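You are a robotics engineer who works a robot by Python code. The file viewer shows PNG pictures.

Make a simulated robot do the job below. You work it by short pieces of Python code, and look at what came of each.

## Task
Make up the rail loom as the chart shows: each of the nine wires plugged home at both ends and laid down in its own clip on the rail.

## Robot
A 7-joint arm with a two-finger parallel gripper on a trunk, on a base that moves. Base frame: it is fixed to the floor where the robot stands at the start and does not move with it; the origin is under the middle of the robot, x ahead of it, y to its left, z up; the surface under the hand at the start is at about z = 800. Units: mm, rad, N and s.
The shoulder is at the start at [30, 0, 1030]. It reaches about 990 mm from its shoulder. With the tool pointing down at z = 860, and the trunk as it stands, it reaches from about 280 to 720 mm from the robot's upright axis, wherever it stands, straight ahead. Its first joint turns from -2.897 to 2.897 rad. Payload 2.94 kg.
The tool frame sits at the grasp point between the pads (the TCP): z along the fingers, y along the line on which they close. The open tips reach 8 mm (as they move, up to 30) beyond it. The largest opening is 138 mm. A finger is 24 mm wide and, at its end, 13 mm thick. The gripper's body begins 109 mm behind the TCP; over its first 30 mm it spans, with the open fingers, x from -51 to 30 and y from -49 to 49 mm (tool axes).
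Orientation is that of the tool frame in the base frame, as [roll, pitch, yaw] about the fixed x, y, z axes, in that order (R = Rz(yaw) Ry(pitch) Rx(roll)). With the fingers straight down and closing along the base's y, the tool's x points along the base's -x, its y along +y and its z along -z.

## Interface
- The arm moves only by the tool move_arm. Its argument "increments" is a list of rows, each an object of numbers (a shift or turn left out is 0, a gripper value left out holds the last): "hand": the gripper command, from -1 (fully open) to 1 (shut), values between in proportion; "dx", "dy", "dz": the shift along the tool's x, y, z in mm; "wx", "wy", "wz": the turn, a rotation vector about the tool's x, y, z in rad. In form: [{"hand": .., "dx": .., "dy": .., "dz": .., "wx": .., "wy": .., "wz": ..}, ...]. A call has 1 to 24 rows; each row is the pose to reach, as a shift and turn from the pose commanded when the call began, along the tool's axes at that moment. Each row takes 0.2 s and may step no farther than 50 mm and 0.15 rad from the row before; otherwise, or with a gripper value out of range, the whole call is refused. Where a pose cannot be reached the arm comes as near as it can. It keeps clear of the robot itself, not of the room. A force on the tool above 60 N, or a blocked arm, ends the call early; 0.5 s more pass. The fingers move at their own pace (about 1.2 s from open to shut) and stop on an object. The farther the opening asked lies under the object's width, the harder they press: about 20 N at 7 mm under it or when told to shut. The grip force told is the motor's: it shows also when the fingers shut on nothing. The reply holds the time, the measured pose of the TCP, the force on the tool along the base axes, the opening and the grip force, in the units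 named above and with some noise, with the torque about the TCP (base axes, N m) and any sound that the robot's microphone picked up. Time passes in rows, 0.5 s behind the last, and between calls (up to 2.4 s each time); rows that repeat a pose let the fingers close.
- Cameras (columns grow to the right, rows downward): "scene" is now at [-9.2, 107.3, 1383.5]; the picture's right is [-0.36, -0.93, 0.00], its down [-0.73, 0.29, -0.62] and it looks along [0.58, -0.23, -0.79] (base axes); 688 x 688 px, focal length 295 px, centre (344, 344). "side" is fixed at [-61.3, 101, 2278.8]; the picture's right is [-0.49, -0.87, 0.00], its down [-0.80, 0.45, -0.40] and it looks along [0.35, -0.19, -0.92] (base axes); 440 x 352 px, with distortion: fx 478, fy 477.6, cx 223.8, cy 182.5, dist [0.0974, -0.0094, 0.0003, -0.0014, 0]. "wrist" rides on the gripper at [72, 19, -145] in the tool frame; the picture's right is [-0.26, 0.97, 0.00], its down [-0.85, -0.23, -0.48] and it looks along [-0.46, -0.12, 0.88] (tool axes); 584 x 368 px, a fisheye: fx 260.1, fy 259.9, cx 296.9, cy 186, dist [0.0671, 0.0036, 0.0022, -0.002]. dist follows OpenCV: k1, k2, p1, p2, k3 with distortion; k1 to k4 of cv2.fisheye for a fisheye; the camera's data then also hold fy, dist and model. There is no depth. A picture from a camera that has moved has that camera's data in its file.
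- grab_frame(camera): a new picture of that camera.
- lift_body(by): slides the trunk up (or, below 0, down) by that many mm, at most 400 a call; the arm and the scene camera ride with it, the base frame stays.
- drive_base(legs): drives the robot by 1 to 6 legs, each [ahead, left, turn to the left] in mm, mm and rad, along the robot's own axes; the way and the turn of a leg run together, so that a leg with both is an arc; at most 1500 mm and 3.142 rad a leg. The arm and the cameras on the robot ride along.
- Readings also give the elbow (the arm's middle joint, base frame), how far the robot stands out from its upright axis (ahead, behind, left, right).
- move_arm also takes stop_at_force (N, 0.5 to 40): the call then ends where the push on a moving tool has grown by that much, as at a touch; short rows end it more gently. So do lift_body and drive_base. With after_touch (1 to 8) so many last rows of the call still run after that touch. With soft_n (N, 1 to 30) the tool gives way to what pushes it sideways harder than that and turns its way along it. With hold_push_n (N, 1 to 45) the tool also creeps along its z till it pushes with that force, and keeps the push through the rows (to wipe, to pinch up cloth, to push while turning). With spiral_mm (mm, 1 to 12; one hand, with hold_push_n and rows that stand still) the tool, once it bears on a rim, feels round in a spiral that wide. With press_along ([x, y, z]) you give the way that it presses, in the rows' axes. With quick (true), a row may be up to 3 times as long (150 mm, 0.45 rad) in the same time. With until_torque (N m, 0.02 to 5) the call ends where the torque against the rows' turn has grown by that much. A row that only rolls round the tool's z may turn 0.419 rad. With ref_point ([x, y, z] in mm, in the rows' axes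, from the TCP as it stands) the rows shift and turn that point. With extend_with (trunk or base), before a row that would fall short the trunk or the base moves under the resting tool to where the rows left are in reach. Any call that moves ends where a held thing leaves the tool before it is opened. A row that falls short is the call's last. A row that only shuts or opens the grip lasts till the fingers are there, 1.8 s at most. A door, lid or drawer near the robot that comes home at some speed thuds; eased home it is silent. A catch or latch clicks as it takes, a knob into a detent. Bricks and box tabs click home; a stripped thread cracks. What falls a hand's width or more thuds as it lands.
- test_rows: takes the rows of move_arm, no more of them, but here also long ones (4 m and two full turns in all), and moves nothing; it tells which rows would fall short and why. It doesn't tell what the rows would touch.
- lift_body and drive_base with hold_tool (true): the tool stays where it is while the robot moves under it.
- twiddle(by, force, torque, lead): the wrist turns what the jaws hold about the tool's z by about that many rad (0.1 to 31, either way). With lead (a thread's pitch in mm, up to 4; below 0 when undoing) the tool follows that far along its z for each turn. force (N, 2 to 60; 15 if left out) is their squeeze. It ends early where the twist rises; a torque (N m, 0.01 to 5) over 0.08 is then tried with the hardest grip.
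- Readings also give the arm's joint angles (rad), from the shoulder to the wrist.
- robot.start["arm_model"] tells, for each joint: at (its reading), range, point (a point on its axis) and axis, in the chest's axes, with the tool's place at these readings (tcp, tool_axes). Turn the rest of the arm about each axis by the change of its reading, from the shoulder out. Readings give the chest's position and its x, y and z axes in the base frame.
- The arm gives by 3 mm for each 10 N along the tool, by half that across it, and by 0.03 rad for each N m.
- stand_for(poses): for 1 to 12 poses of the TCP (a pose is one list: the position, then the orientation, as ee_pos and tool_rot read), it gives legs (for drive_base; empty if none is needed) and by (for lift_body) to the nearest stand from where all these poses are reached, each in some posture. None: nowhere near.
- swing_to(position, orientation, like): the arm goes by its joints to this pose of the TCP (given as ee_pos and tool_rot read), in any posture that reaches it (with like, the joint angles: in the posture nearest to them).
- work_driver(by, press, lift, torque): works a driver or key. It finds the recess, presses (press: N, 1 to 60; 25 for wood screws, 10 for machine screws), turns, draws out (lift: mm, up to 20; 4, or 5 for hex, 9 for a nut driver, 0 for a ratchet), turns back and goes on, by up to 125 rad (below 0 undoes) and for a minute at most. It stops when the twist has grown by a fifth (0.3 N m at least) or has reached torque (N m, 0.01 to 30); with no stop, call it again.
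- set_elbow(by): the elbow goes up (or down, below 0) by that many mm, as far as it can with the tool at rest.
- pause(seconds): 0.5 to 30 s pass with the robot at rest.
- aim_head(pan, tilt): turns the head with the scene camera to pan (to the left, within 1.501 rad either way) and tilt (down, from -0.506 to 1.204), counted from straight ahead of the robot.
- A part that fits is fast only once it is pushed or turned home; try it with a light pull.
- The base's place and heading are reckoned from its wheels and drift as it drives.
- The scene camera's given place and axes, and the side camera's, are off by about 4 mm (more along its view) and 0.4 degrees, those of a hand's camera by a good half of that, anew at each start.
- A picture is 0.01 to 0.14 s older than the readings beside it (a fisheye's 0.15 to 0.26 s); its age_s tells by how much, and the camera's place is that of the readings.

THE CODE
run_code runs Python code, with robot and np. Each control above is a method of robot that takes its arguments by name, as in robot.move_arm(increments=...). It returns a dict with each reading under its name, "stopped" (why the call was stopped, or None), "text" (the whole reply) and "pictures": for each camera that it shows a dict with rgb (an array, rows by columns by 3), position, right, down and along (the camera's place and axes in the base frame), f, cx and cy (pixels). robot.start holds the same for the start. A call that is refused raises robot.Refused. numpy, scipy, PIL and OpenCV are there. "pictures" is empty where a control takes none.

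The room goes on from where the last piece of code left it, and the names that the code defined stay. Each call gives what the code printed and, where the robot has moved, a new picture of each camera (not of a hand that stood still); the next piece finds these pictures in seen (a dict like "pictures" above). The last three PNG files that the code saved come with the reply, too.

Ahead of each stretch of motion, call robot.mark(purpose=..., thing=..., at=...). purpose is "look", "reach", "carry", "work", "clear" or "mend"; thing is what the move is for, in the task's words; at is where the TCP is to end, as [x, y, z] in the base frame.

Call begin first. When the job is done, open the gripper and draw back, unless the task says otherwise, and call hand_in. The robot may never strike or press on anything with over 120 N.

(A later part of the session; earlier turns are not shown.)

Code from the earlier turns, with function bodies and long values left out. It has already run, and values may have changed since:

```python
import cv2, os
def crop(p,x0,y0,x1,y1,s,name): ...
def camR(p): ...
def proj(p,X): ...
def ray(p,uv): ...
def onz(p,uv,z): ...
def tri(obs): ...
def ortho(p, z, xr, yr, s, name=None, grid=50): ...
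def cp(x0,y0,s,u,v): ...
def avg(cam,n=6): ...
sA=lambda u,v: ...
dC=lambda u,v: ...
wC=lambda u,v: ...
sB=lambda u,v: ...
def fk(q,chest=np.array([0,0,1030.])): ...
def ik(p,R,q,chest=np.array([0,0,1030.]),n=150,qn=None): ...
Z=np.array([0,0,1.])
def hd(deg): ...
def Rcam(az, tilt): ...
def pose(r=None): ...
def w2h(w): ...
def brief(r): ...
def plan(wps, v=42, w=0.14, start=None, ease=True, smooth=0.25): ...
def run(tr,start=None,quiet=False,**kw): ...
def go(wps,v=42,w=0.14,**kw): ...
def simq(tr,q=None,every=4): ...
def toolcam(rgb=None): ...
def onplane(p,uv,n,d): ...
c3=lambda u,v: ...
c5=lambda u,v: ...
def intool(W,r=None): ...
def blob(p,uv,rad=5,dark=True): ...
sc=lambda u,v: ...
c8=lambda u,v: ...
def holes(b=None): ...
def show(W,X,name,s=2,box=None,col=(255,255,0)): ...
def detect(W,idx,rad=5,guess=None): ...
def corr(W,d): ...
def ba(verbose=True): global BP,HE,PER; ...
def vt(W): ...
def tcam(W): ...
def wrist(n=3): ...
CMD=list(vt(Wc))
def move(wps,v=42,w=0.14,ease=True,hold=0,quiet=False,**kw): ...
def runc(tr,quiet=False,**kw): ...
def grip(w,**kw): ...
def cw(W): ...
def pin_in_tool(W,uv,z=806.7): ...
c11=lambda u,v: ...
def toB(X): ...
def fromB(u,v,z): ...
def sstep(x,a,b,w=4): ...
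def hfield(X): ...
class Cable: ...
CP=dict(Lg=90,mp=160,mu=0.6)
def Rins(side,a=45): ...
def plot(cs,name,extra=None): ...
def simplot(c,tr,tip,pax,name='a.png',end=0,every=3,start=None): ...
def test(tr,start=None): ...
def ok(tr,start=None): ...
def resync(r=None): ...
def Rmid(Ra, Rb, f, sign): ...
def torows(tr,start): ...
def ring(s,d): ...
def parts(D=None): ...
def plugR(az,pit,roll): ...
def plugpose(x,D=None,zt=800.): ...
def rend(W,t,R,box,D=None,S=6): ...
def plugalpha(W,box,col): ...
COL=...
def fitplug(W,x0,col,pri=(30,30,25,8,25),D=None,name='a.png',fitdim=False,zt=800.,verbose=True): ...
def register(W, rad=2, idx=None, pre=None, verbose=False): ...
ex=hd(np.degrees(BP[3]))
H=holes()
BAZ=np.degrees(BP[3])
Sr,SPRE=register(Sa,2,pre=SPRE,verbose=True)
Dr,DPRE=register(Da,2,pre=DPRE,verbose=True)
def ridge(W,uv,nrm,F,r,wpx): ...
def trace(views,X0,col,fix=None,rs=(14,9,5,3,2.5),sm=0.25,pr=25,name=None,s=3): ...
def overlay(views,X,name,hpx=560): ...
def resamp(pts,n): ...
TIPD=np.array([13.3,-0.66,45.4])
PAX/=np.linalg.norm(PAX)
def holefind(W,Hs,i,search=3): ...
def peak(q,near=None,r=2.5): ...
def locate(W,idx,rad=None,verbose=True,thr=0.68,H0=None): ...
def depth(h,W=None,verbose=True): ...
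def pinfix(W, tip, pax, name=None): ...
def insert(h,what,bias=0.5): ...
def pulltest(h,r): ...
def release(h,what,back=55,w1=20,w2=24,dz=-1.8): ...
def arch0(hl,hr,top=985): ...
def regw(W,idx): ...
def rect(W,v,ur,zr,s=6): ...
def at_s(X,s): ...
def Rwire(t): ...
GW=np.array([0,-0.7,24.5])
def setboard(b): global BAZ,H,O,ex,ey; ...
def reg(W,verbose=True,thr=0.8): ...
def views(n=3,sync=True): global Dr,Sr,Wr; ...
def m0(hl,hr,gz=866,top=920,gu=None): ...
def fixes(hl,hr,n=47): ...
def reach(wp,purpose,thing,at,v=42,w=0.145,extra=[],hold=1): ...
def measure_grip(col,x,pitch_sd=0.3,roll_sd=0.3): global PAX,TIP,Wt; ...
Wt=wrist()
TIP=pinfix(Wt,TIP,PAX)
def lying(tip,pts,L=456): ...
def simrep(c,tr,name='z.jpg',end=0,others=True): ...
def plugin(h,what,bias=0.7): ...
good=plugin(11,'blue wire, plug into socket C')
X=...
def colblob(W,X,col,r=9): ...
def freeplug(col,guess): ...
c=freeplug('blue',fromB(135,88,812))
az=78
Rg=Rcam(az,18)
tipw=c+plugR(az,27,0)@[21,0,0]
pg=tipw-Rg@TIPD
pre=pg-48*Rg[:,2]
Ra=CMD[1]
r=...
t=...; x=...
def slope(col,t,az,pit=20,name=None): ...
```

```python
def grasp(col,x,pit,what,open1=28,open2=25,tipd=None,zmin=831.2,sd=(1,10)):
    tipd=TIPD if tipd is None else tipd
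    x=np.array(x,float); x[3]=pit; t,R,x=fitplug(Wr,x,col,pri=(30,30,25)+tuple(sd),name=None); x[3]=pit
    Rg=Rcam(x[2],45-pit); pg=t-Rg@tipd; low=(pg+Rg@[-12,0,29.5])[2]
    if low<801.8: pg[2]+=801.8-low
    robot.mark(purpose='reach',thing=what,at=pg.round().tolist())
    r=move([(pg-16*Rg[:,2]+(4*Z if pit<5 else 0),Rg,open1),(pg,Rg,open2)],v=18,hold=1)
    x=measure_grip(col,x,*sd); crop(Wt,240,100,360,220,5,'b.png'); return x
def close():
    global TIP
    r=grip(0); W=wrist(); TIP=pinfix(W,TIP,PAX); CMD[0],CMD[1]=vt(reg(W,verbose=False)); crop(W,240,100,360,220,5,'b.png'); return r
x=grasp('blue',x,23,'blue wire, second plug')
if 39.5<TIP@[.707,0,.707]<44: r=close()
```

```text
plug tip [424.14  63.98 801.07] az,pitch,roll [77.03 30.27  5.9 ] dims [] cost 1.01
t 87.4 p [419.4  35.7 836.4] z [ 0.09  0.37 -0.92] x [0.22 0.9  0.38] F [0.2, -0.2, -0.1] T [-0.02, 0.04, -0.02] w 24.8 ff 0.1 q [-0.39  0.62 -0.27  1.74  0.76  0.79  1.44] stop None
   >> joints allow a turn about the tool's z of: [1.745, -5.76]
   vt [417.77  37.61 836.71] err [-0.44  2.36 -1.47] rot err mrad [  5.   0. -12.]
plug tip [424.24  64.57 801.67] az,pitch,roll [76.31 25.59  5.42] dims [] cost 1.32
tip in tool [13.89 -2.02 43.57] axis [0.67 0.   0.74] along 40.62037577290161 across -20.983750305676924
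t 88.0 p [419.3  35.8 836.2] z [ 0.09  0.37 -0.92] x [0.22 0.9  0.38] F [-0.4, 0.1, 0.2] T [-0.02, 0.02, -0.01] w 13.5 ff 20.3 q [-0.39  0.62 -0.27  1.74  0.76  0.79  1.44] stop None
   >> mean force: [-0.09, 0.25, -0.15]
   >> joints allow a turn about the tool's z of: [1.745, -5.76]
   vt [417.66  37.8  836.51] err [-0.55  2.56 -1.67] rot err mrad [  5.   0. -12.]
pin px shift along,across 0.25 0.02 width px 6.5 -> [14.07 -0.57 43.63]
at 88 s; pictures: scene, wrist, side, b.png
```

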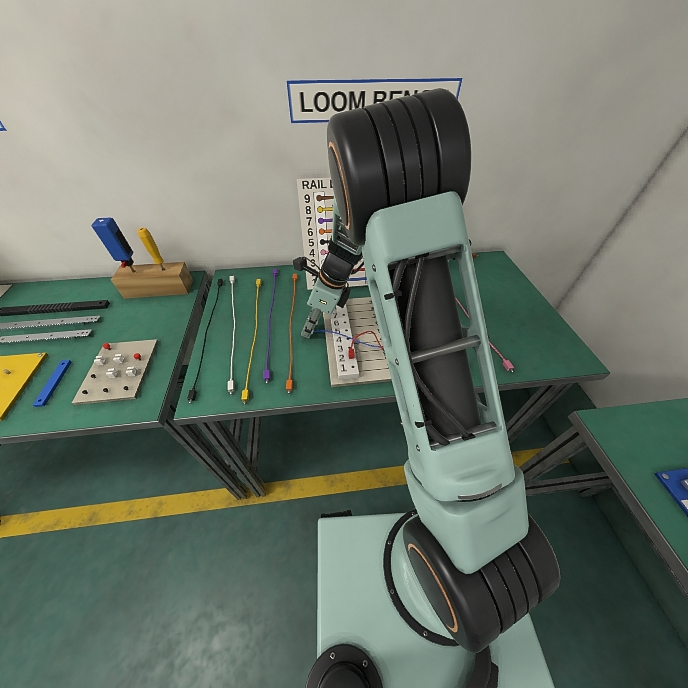

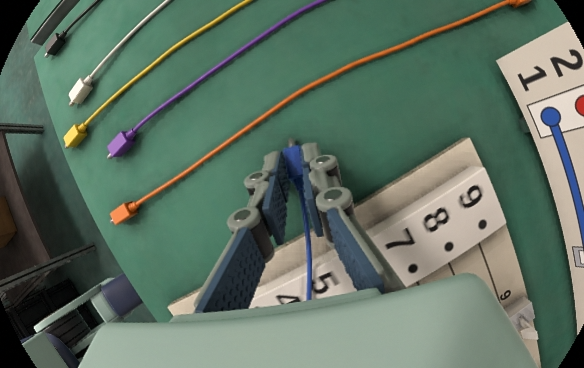

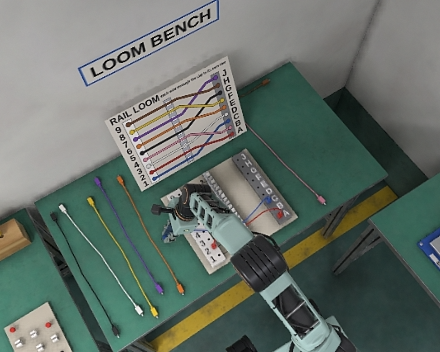

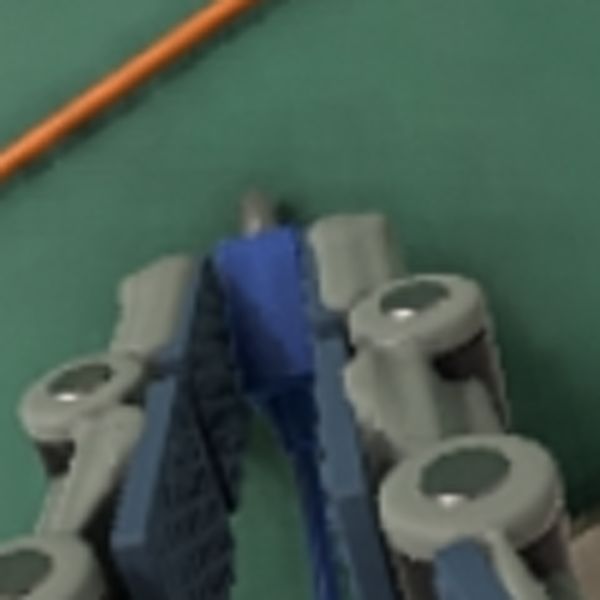

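```python
def tipwp(u,v,z,az,tilt): R=Rcam(az,tilt); return (fromB(u,v,z)-R@TIP,R)
def Rfor(side):
    # insertion orientation that makes the held pin upright
    a=np.degrees(np.arctan2(PAX[0],PAX[2])); return Rins(side,a)
print(np.degrees(np.arctan2(PAX[0],PAX[2])))
RLb=Rins('L',44); pin=H[0]-RLb@TIP
wp=[tipwp(146,118,850,78,18),tipwp(135,85,950,82,0),tipwp(75,42,985,90,-28),tipwp(8,12,925,BAZ+90,-42),(pin+[0,0,15],RLb)]
tr=plan(wp,start=tuple(CMD),v=34,w=0.12); o=ok(tr+[(pin+[0,0,-15],RLb,0)]); print(o[1][:160],len(tr))
Xb=X.copy(); Xb=resamp(np.r_[X[:52],[CMD[0]+CMD[1]@(TIP-30*PAX),CMD[0]+CMD[1]@TIP]],47); c_=Cable(Xb,L=456,**CP); c_.hold(H[11]-9*Z,-Z,0); c2=simrep(c_,tr,'a.png',end=1)
```

```text
42.334949020492544
every row is in reach 16
 tip track [(425, 64, 1), (421, 59, 48), (417, 43, 108), (410, 20, 155), (387, 0, 175), (354, -22, 184), (306, -45, 150), (286, -62, 93), (284, -68, 45)]
 free plug [284. -68. 866.] dir -86.0 u at L strip, rail, R strip 0.0 36.0 59.0
at 88 s; pictures: scene, wrist, side, a.png
```

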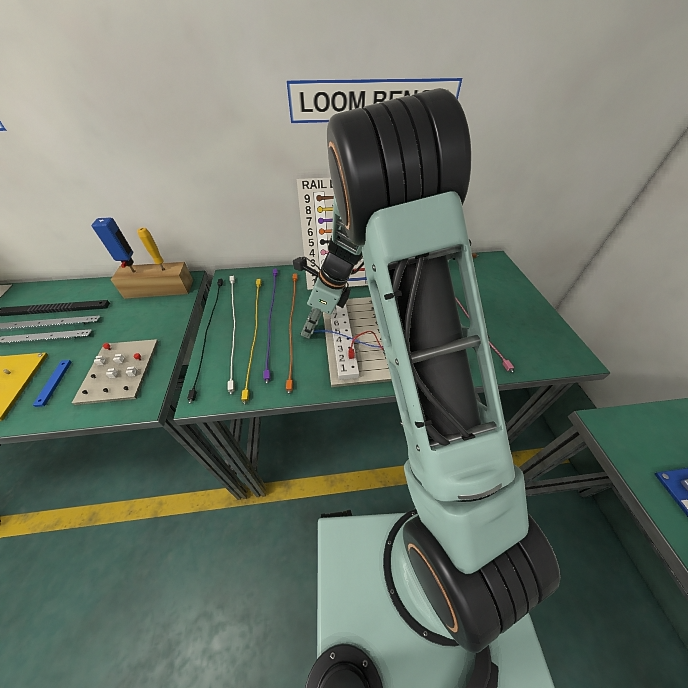

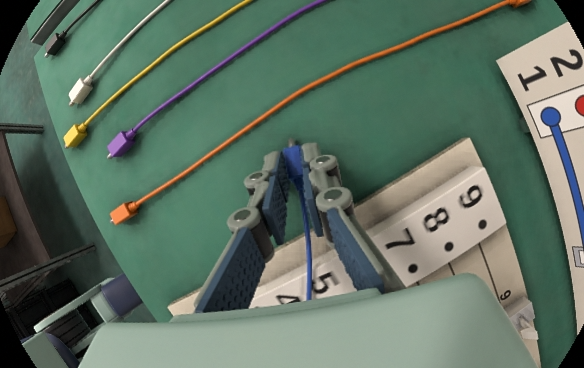

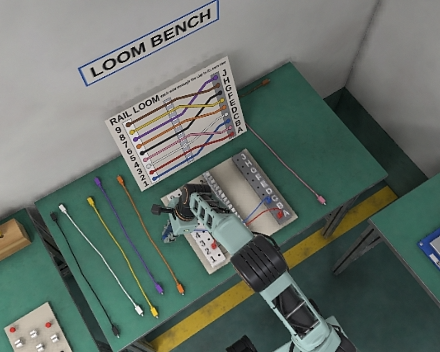

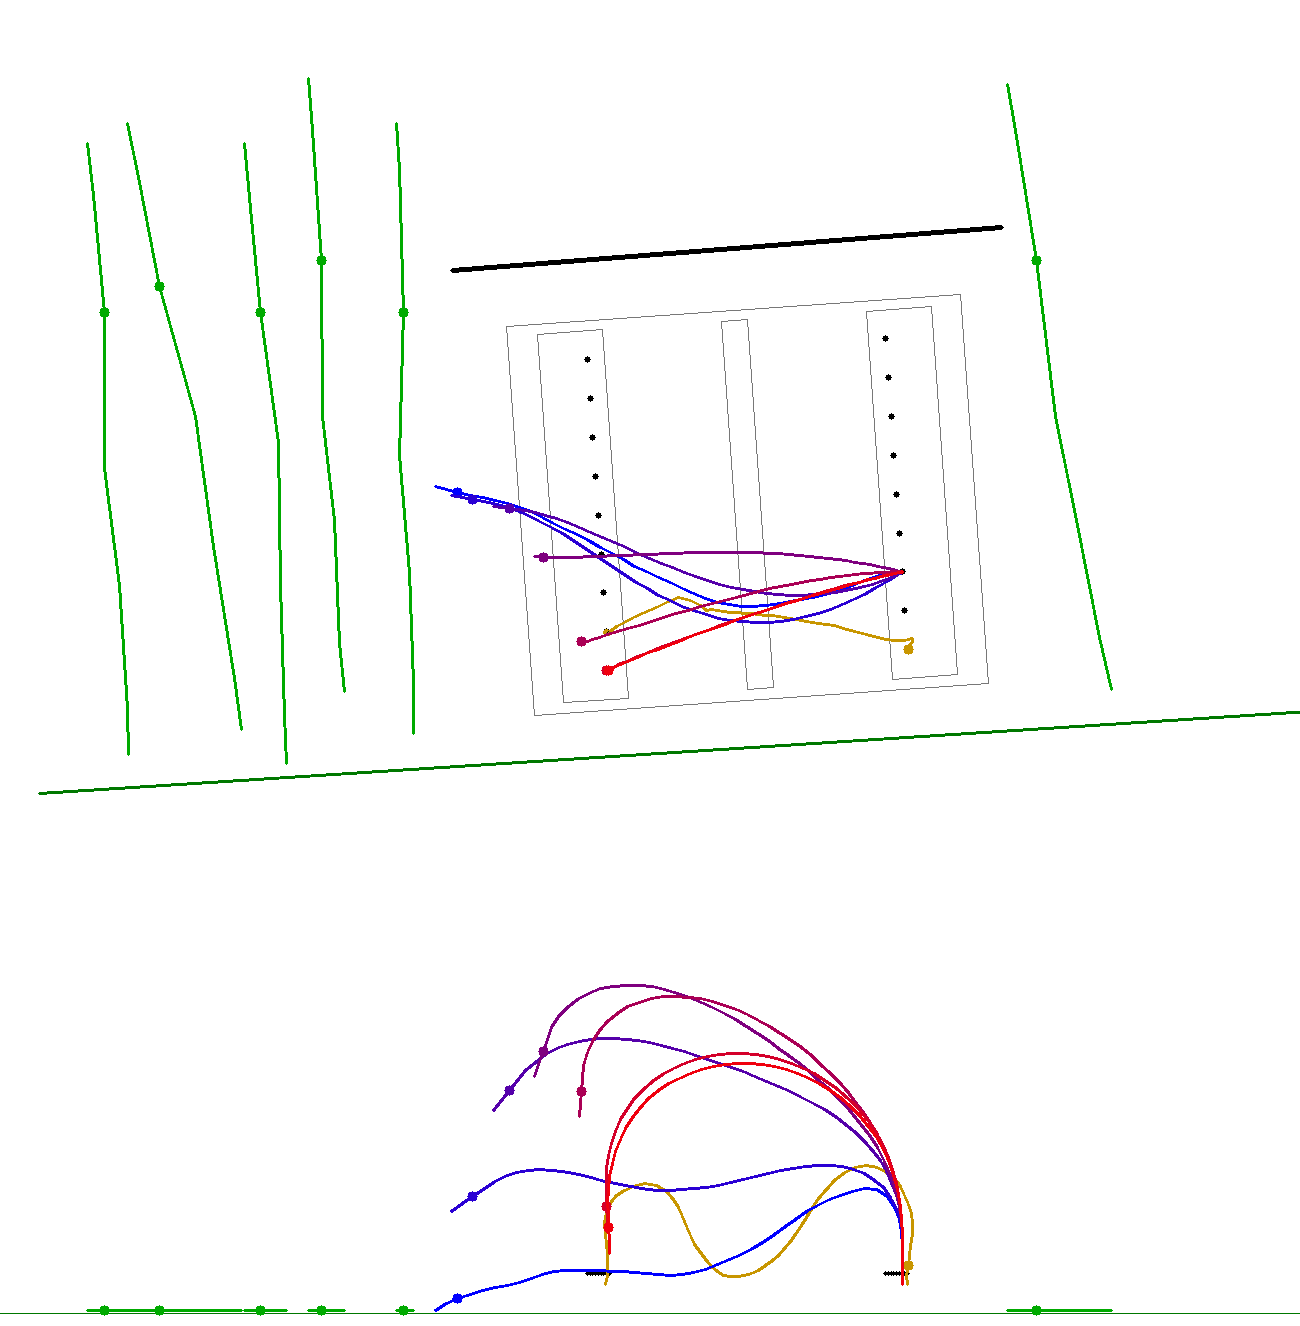

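```python
wp=[tipwp(168,122,850,76,20),tipwp(158,88,945,78,2),tipwp(85,42,985,88,-26),tipwp(8,12,925,BAZ+90,-42),(pin+[0,0,15],RLb)]
tr=plan(wp,start=tuple(CMD),v=34,w=0.12); o=ok(tr+[(pin+[0,0,-15],RLb,0)]); print(o[1][:160],len(tr))
if o[0]:
    robot.mark(purpose='carry',thing='blue wire, second plug to socket 1',at=pin.round().tolist())
    r=runc(tr+[tr[-1]]); views(); crop(Dr,160,140,320,280,5,'a.png'); crop(Wr,200,60,460,260,4,'b.png'); print(depth(0))
```

```text
every row is in reach 16
t 91.7 p [281.4 -46.3 887.6] z [ 0.04 -0.69 -0.72] x [-0.04  0.72 -0.69] F [0.5, 0.1, -0.4] T [0.01, -0.02, 0.0] w 13.5 ff 19.6 q [-1.14  0.63 -0.61  1.86 -0.34  1.17  2.27] stop None
   >> joints allow a turn about the tool's z of: [1.92, -5.76]
   vt [280.03 -46.81 889.86] err [-3.12  1.81  3.01] rot err mrad [ 2. -0. -6.]
reg [0, 2, 3, 4, 5, 6, 7, 8, 13, 14] [-1.   -2.5   0.07] [ 3.76  3.94 -0.37] [0.2 0.1 0.  0.2 0.2 0.1 0.4 0.5 0.4 0. ]
board shift [-1.81 -2.64  3.4 ] rot mrad [ 0.21 -3.34 -5.51] res {0: 0.0, 2: 0.1, 3: 0.1, 4: 0.2, 5: 0.2, 6: 0.1, 7: 0.6, 8: 0.3}
[  1.37  -3.79 -15.02]
at 92 s; pictures: scene, wrist, side, a.png, b.png
```

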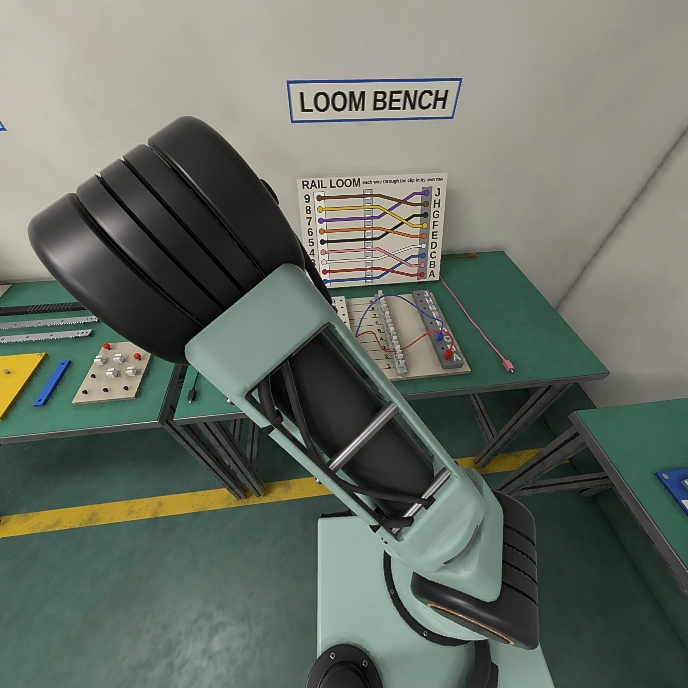

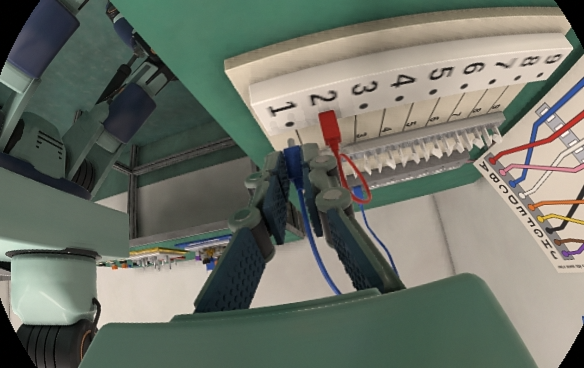

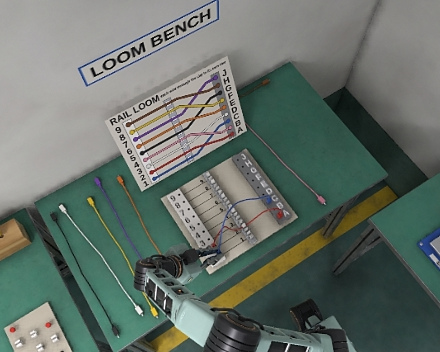

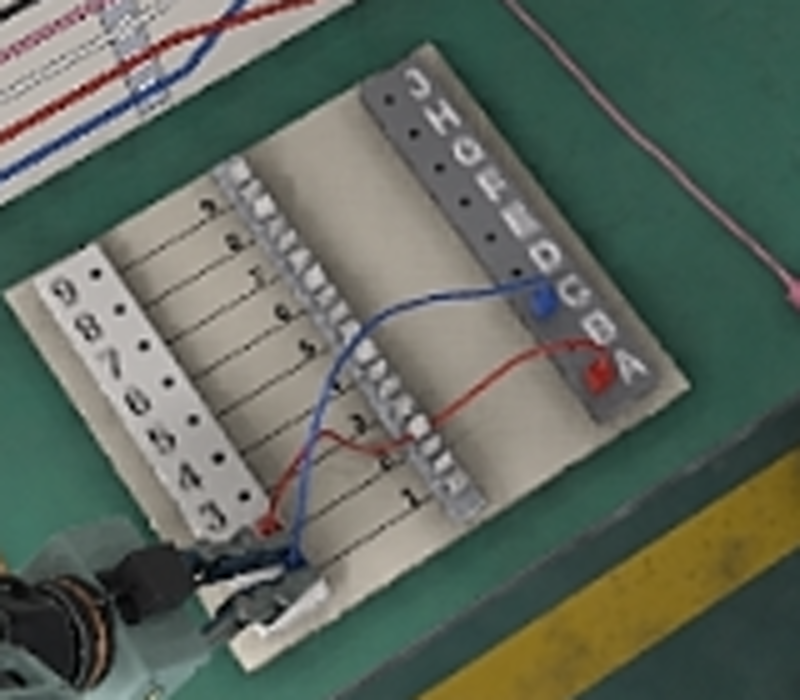

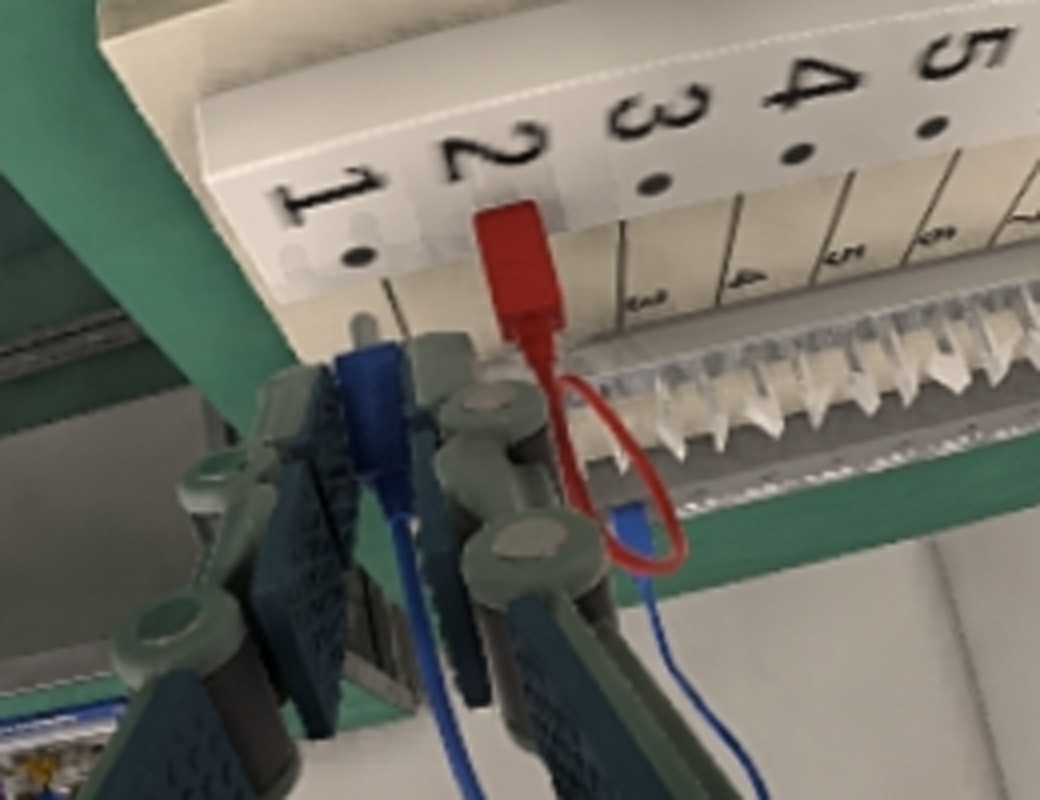

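```python
good=plugin(0,'blue wire, plug into socket 1',bias=0.3)
if good:
    X0=arch0(11,0,985)[::-1].copy(); X0[10:37]+=np.sin(np.linspace(0,np.pi,27))[:,None]*ex*30
    X,cnt=trace([Sr,Dr,Wr],X0,'blue',fix=fixes(0,11),rs=(30,20,14,9,5,3,2.5),name='b.png'); print(np.c_[toB(X),cnt.T][4:44:2].round(0).tolist())
```

```text
board shift [-1.82 -2.64  3.4 ] rot mrad [ 0.21 -3.35 -5.5 ] res {0: 0.0, 2: 0.1, 3: 0.1, 4: 0.2, 5: 0.2, 6: 0.1, 7: 0.6, 8: 0.3}
d [  1.35  -3.49 -15.02]
t 94.2 p [283.9 -49.8 862.3] z [ 0.05 -0.7  -0.71] x [-0.04  0.71 -0.7 ] F [0.4, 3.2, 21.3] T [-0.39, 0.02, 0.04] w 13.5 ff 20.0 q [-1.13  0.69 -0.59  1.86 -0.33  1.12  2.3 ] stop None
   >> joints allow a turn about the tool's z of: [1.92, -5.76]
   >> heard: snap
   vt [282.   -47.85 863.17] err [0.63 2.45 4.83] rot err mrad [-12.  -3.  -1.]
snap True depth [-0.13 -0.27  9.14]
t 95.1 p [284.  -49.5 862.4] z [ 0.04 -0.69 -0.73] x [-0.05  0.72 -0.69] F [1.2, 0.4, -9.4] T [0.15, -0.04, 0.0] w 13.5 ff 20.0 q [-1.13  0.67 -0.6   1.87 -0.33  1.11  2.28] stop None
   >> joints allow a turn about the tool's z of: [1.92, -5.76]
   vt [281.91 -47.92 863.99] err [ 0.53  2.38 -5.3 ] rot err mrad [ 7. -0. -0.]
pull -9.4 depth [-0.03 -0.72  9.29]
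t 96.7 p [279.3 -13.4 902.5] z [ 0.05 -0.69 -0.72] x [-0.05  0.72 -0.69] F [-0.1, 0.2, 0.1] T [-0.02, 0.03, -0.02] w 23.2 ff 0.0 q [-1.17  0.64 -0.59  1.77 -0.32  1.26  2.28] stop None
   >> joints allow a turn about the tool's z of: [1.92, -5.76]
   vt [278.15 -11.12 903.56] err [-0.76  1.12 -3.55] rot err mrad [ 0. -0.  1.]
reg [2, 3, 4, 5, 6, 7, 8, 14, 15, 17] [ 0.24 -1.26  1.07] [ 1.51  2.67 -0.02] [0.1 0.4 0.1 0.1 0.3 0.2 0.2 0.5 0.4 0.2]
[[-0.0, -1.0, 862.0, 0.0, 0.0, 1.0], [0.0, -2.0, 883.0, 0.0, 1.0, 1.0], [2.0, -4.0, 905.0, 1.0, 1.0, 1.0], [5.0, -8.0, 926.0, 1.0, 0.0, 1.0], [16.0, -15.0, 946.0, 0.0, 1.0, 1.0], [26.0, -24.0, 963.0, 1.0, 0.0, 0.0], [38.0, -36.0, 974.0, 1.0, 0.0, 0.0], [48.0, -51.0, 980.0, 1.0, 1.0, 0.0], [58.0, -68.0, 981.0, 1.0, 1.0, 0.0], [65.0, -85.0, 977.0, 1.0, 1.0, 0.0], [70.0, -104.0, 969.0, 1.0, 1.0, 0.0], [72.0, -122.0, 959.0, 1.0, 1.0, 0.0], [72.0, -139.0, 947.0, 1.0, 1.0, 0.0], [70.0, -155.0, 935.0, 0.0, 1.0, 0.0], [67.0, -172.0, 923.0, 0.0, 1.0, 0.0], [63.0, -189.0, 914.0, 1.0, 0.0, 0.0], [59.0, -205.0, 905.0, 1.0, 0.0, 0.0], [62.0, -218.0, 895.0, 1.0, 0.0, 0.0], [63.0, -227.0, 880.0, 1.0, 0.0, 0.0], [62.0, -231.0, 862.0, 0.0, 0.0, 0.0]]
at 97 s; pictures: scene, wrist, side, a.png, b.png
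```

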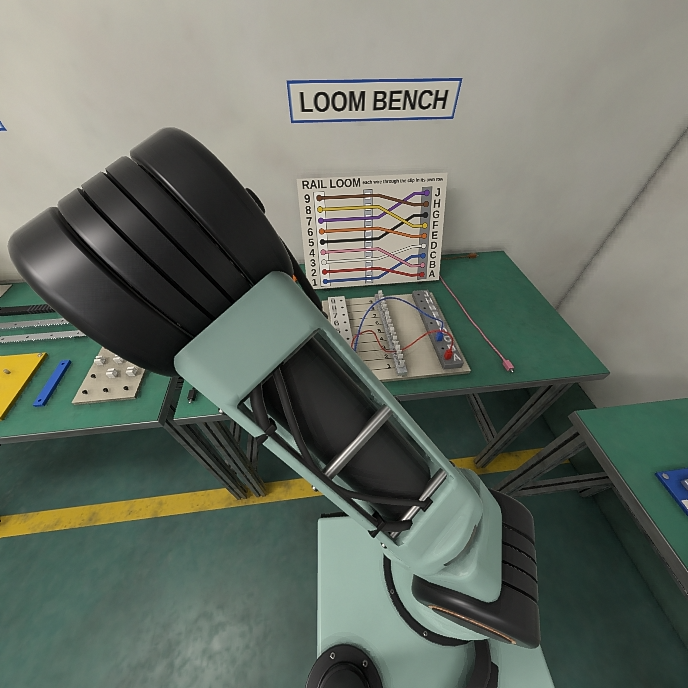

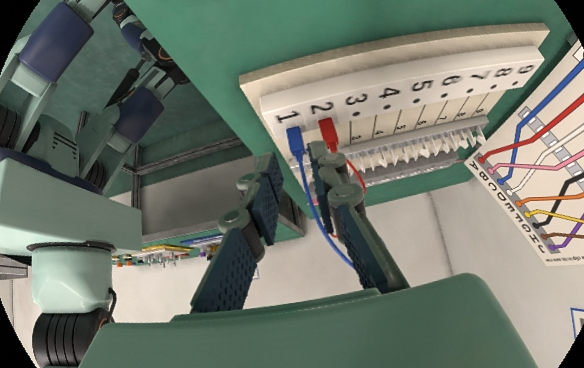

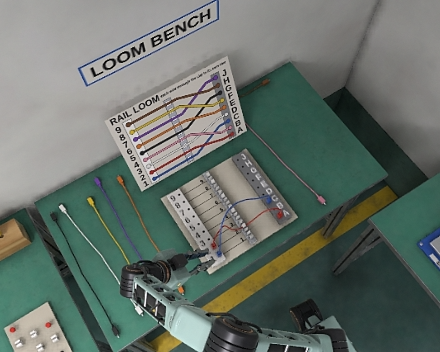

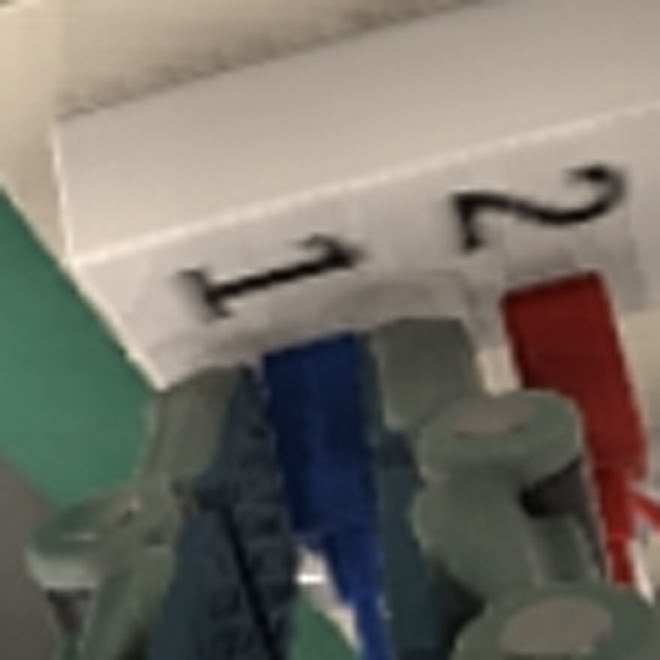

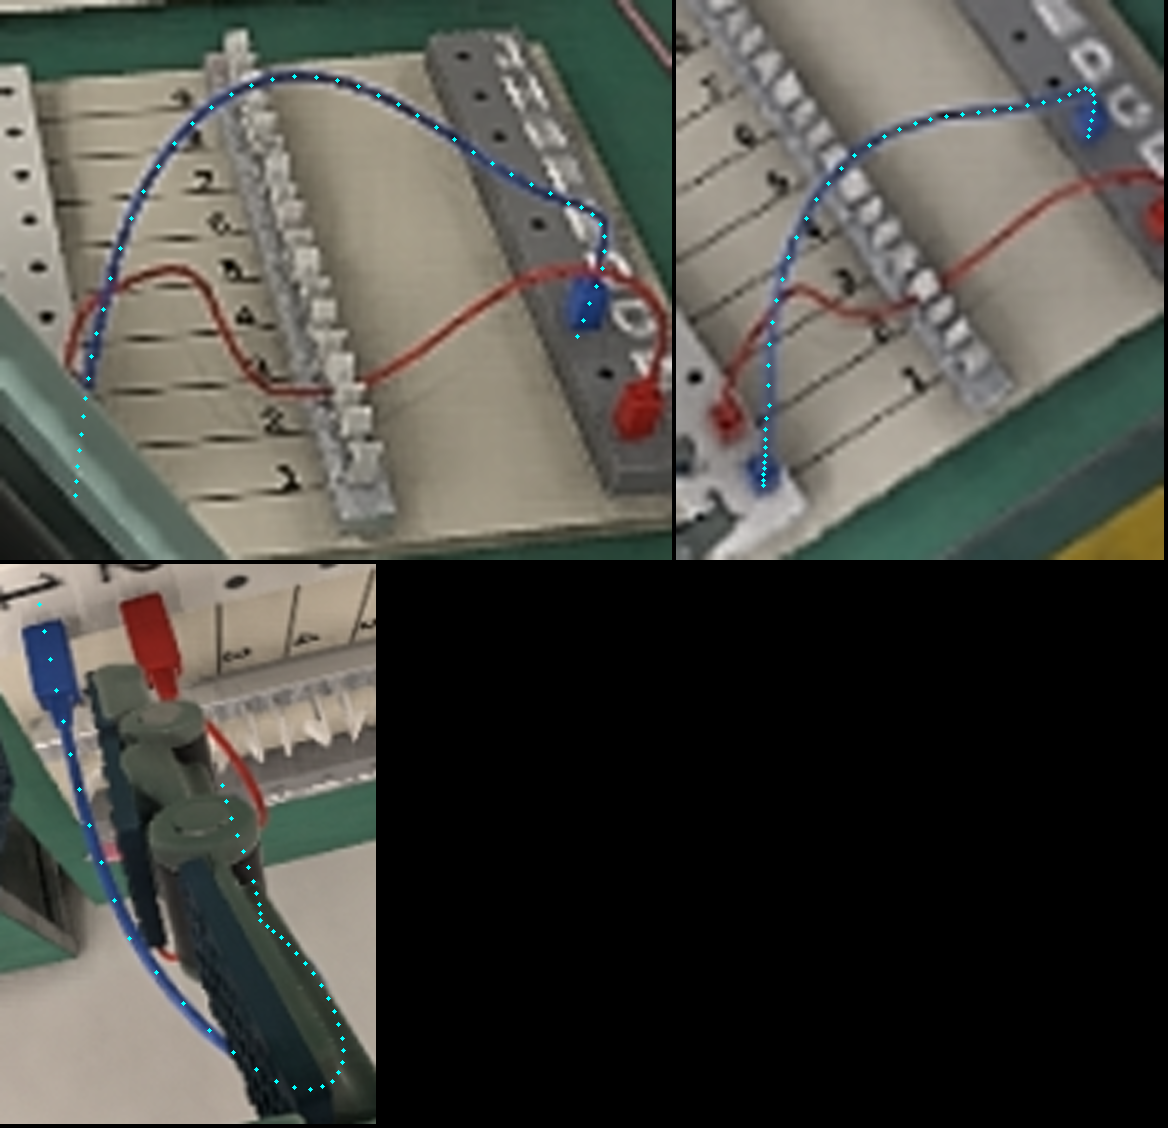

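```python
def to_arch(col,X,side,sl,what):
    # side 'L': camera on the left, fingers right of the rail; sl: wire length from the left pin to the clip
    sg=1 if side=='L' else -1; g,t,L_=at_s(X,sl+sg*19); t=-sg*t; Rg=Rwire(t); pg=g-Rg@GW; pre=pg-33*Rg[:,2]; Ra=CMD[1]; b=toB(CMD[0])[0]; bp=toB(pre)[0]; top=X[:,2].max()
    print('grip',toB(g),t,'L',L_)
    wp=[(fromB(b[0]+(bp[0]-b[0])*0.25,b[1]-sg*12,top+12),Rmid(Ra,Rg,0.35,1),28),(fromB(b[0]+(bp[0]-b[0])*0.7,(b[1]+bp[1])/2-sg*5,top+66),Rmid(Ra,Rg,0.7,1),30),(pre,Rg,30)]
    return reach(wp,'reach',what,pg,v=40,w=0.14,extra=[(pg,Rg,30)])
r=to_arch('blue',X,'L',212,'blue wire, middle')
if r:
    views(); X,cnt=trace([Sr,Dr,Wr],X,'blue',fix=fixes(0,11),rs=(9,5,3,2.5),name='a.png'); print(np.c_[toB(X),cnt.T][19:28].round(1))
```

```text
grip [[ 65.81 -86.98 976.25]] [-0.36  0.88  0.31] L 464.5956100478649
t 99.3 p [ 361.2 -167.3 1032.1] z [-0.11  0.3  -0.95] x [-0.35  0.88  0.32] F [-0.3, 0.2, 1.2] T [-0.02, 0.01, 0.0] w 29.7 ff 0.1 q [-0.25  0.4  -0.59  1.5   0.47  1.52  0.8 ] stop None
   >> joints allow a turn about the tool's z of: [2.618, -4.014]
   vt [ 360.27 -167.39 1032.46] err [-2.88 -0.05  1.58] rot err mrad [  7.  -4. -12.]
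reg [2, 3, 4, 5, 6, 7, 8, 10, 12, 13, 16, 17] [0.12 1.28 0.67] [ 0.31 -1.25  0.11] [0.1 0.1 0.  0.  0.1 0.  0.  0.1 0.1 0.1 0.3 0.1]
[[  54.2  -58.1  979.6    1.     1.     1. ]
 [  59.   -66.6  979.3    1.     1.     1. ]
 [  63.   -75.5  977.9    0.     1.     1. ]
 [  66.3  -84.7  975.6    1.     1.     1. ]
 [  68.9  -94.1  972.4    1.     1.     1. ]
 [  70.7 -103.5  968.4    1.     1.     1. ]
 [  71.9 -112.9  963.7    1.     1.     1. ]
 [  72.6 -122.   958.4    1.     0.     1. ]
 [  72.7 -130.9  952.7    1.     0.     1. ]]
at 99 s; pictures: scene, wrist, side, a.png
```

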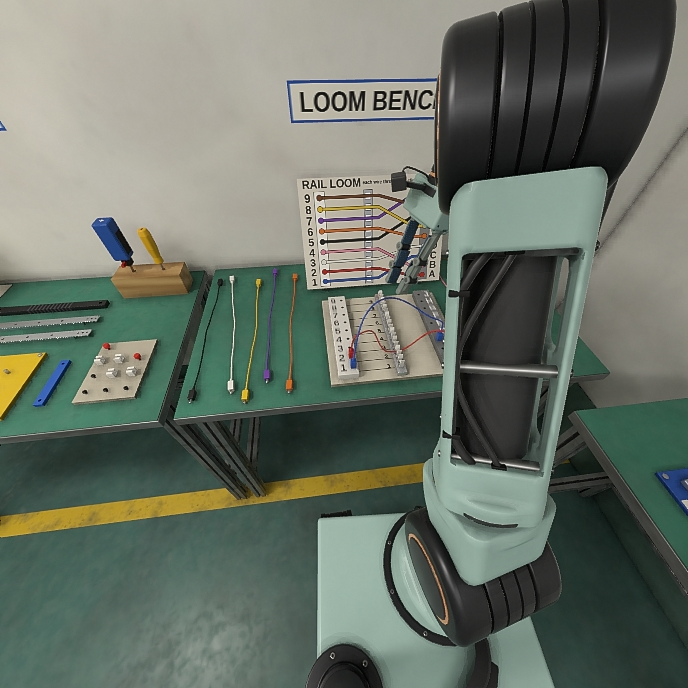

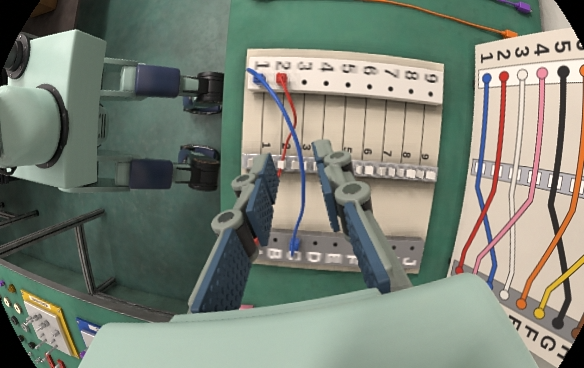

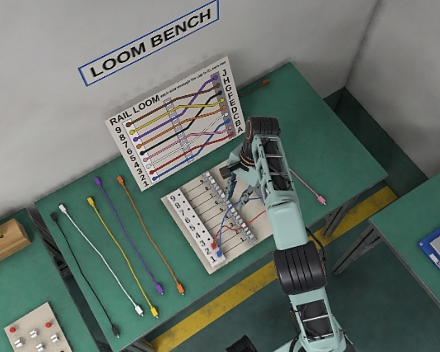

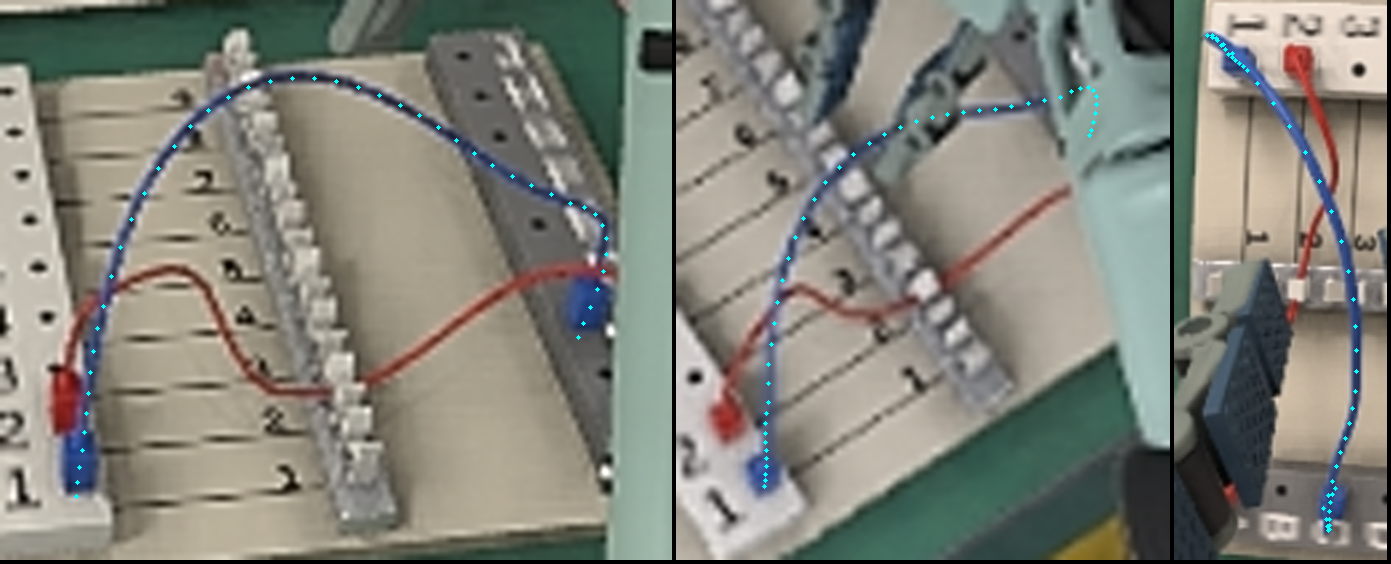

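```python
GW=np.array([0,-0.7,22.5]); tipc=np.array([0,-0.7,29.5])
def gapu(k): return 30*k+(2 if k%2==0 else -2)
def pinch_and_bring(col,X,side,sl,k,what,lean=-14):
    sg=1 if side=='L' else -1; g,t,L_=at_s(X,sl+sg*19); t=-sg*t; Rg=Rwire(t); pg=g-Rg@GW
    r=move([(pg-14*Rg[:,2],Rg,26),(pg,Rg,22)],v=20,quiet=True); r=grip(0)
    if not 1.0<r['width']<6: print('MISSED'); return None
    Rc=Rcam(BAZ+(90 if side=='L' else 270),-4); vv=-115-sg*19; gb=toB(g)[0]; Ra=CMD[1]; R1=Rmid(Ra,Rc,0.55,1); R2=Rmid(Ra,Rc,0.9,1)
    wp=[(fromB(gb[0]*0.25+0.75*(30*k+lean),gb[1]*.5+vv*.5,gb[2]-22)-R1@GW,R1),(fromB(30*k+lean,vv,908)-R2@GW,R2),(fromB(gapu(k),vv,862)-Rc@tipc,Rc)]
    return reach(wp,'carry',what,wp[-1][0],v=26,w=0.1,extra=[(fromB(gapu(k),vv,826)-Rc@tipc,Rc,0)])
r=pinch_and_bring('blue',X,'L',214,0,'blue wire to clip 1')
views(); p,R=vt(Wr); print(toB(p+R@tipc)); crop(Sr,320,270,480,390,7,'a.png'); show(Wr,[fromB(u,v,851) for u in(-9,9) for v in (-110,-120)],'b.png',5,(190,20,410,220));
```

```text
t 101.0 p [ 358.  -160.4  996.6] z [-0.11  0.28 -0.95] x [-0.32  0.9   0.31] F [-0.1, 0.7, -0.4] T [-0.01, 0.0, -0.01] w 2.3 ff 19.7 q [-0.28  0.42 -0.59  1.59  0.47  1.42  0.82] stop None
   >> mean force: [-0.38, -0.12, 0.14]
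   >> joints allow a turn about the tool's z of: [2.618, -4.014]
   vt [ 357.62 -160.14  997.46] err [-2.91 -1.14  1.86] rot err mrad [-3.  7. -1.]
t 103.1 p [ 294.5 -202.6  893.1] z [ 0.   -0.08 -1.  ] x [-0.07  0.99 -0.08] F [0.6, 0.3, 0.3] T [0.01, -0.01, 0.0] w 2.3 ff 20.0 q [-0.55  0.29 -0.7   2.07  0.15  0.84  1.27] stop None
   >> joints allow a turn about the tool's z of: [2.618, -4.538]
   vt [ 296.1  -200.63  893.73] err [ 0.13 -0.41  2.3 ] rot err mrad [-6.  4.  1.]
reg [12, 13, 14, 15, 16, 17] [0.07 0.3  1.71] [-0.85 -2.95 -1.09] [0.1 0.1 0.2 0.1 0.1 0.1]
[[   2.79 -135.47  862.99]]
at 103 s; pictures: scene, wrist, side, a.png, b.png
```

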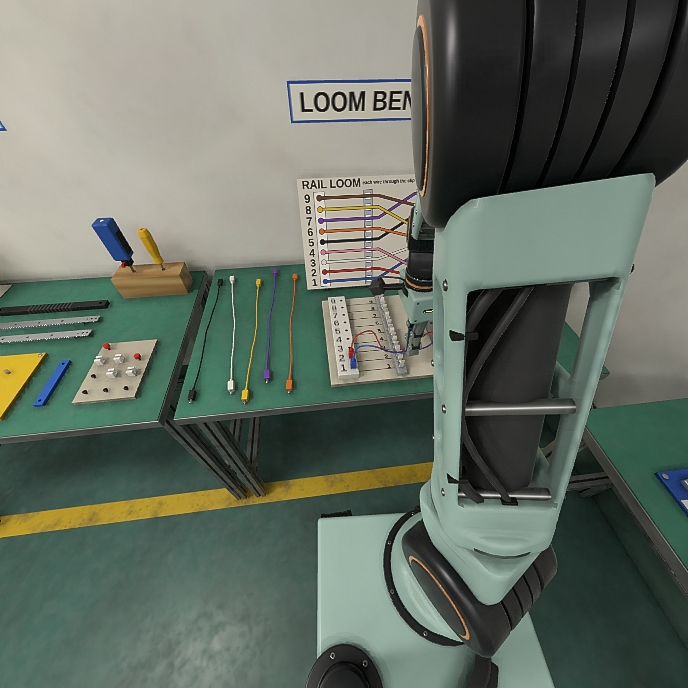

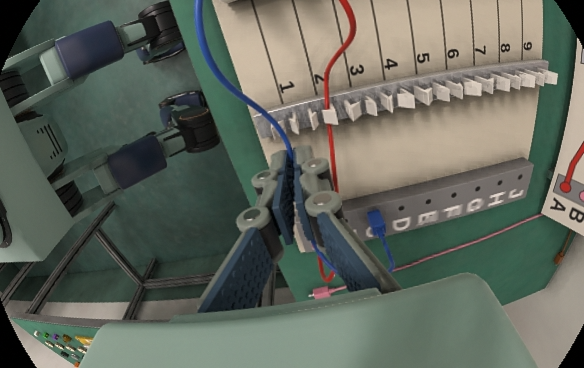

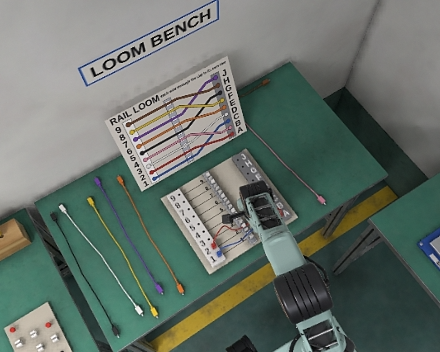

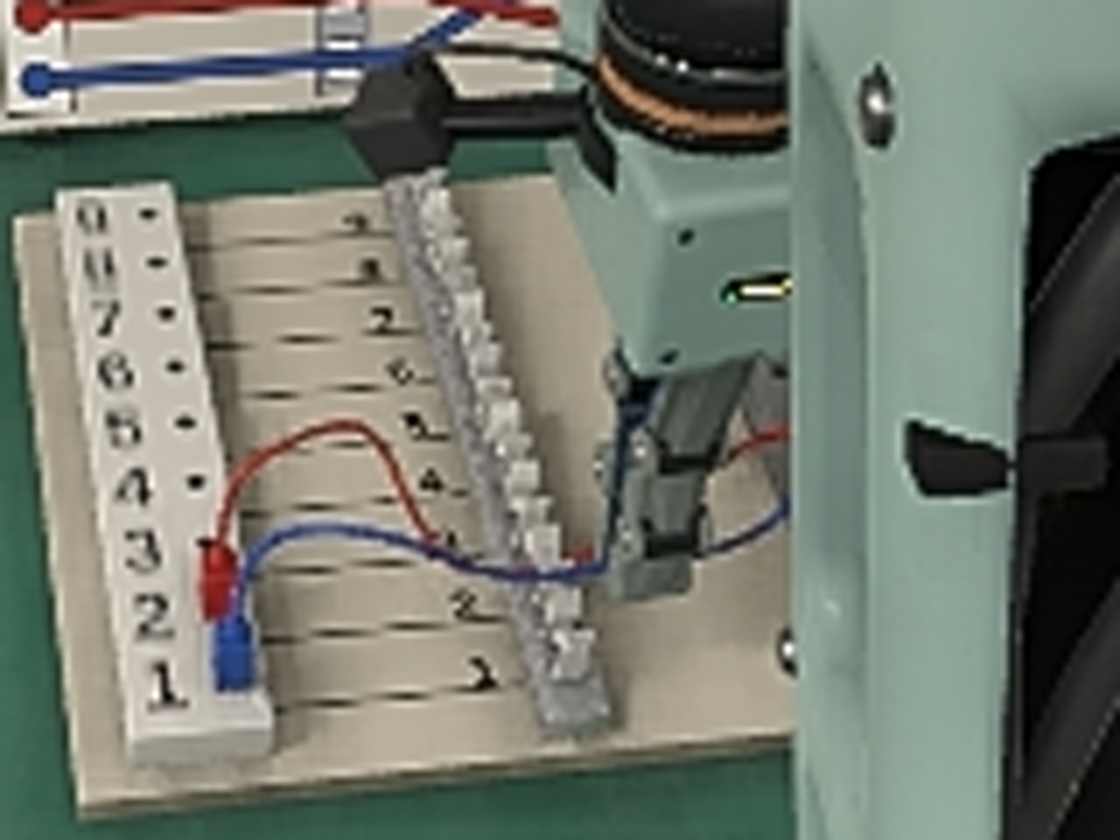

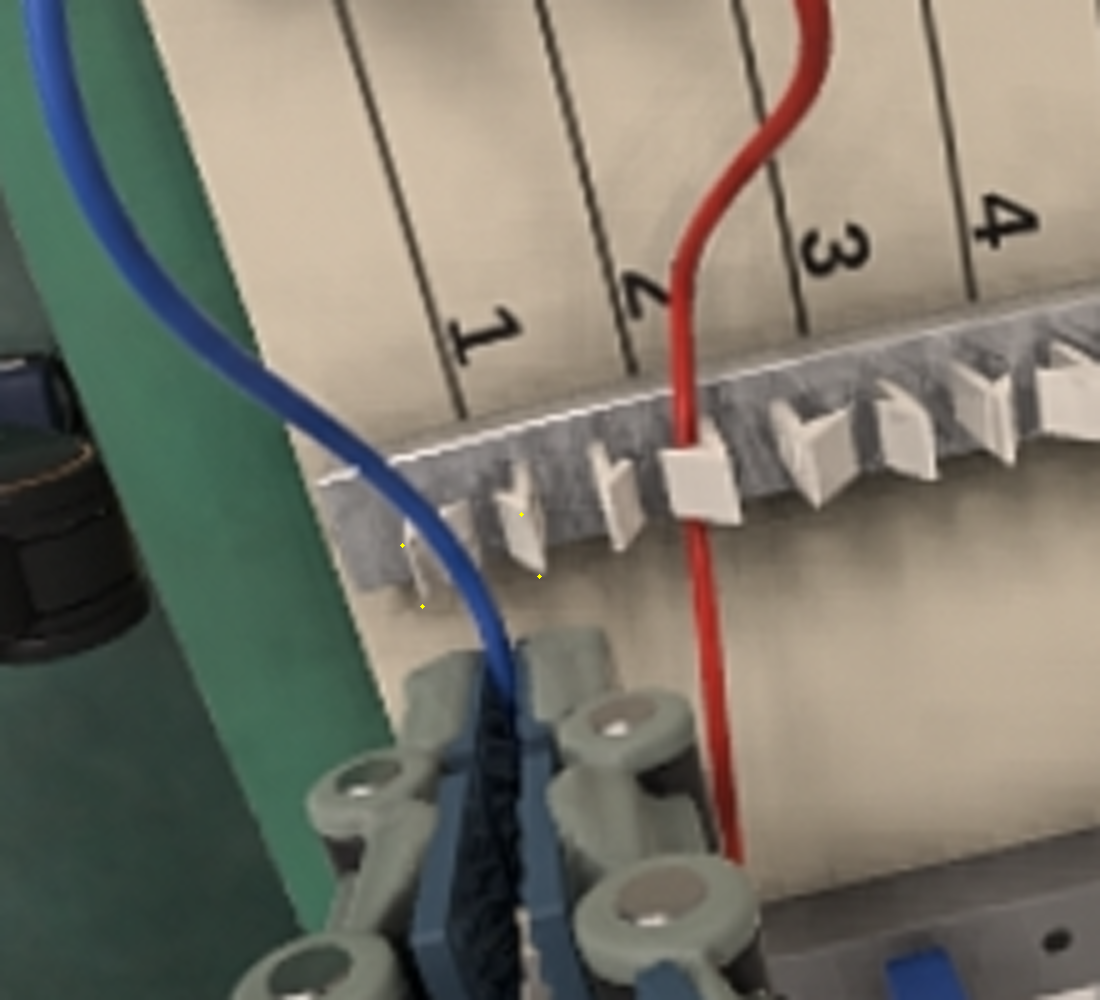

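```python
def press(k,side,what,yaw=0,du=0,vv=19.5,zb=825.8):
    sg=1 if side=='L' else -1; Rc=Rcam(BAZ+(90 if side=='L' else 270)+yaw,-4); u=gapu(k)+du; v=-115-sg*vv
    pa=fromB(u,v,853)-Rc@tipc; pb=fromB(u,v,zb)-Rc@tipc
    robot.mark(purpose='work',thing=what,at=pb.round().tolist())
    r=move([(pa,Rc),(pb,Rc)],v=3.8,w=0.05,ease=False,hold=1,stop_at_force=8)
    views(sync=False); p,R=vt(Wr); print('tips',toB(p+R@tipc)); crop(Wr,240,95,340,185,10,'b.png'); return r
r=press(0,'L','blue wire into clip 1',yaw=-6,du=0); crop(Sr,320,290,450,390,7,'a.png')
```

```text
t 105.5 p [ 292.6 -201.3  855.9] z [-0.   -0.07 -1.  ] x [ 0.04  1.   -0.07] F [-0.2, -0.2, 1.3] T [0.0, 0.04, 0.0] w 2.3 ff 20.0 q [-0.52  0.37 -0.68  2.11  0.24  0.75  1.32] stop None
   >> joints allow a turn about the tool's z of: [2.443, -5.585]
   vt [ 292.85 -200.76  856.93] err [-3.37  0.03  1.7 ] rot err mrad [ 1. -1. -6.]
reg [12, 13, 14, 15, 16, 17] [ 0.2   0.44 -0.4 ] [-0.62  0.54 -0.18] [0.1 0.2 0.1 0.3 0.1 0. ]
tips [[   0.47 -134.44  828.01]]
at 106 s; pictures: scene, wrist, side, b.png, a.png
```

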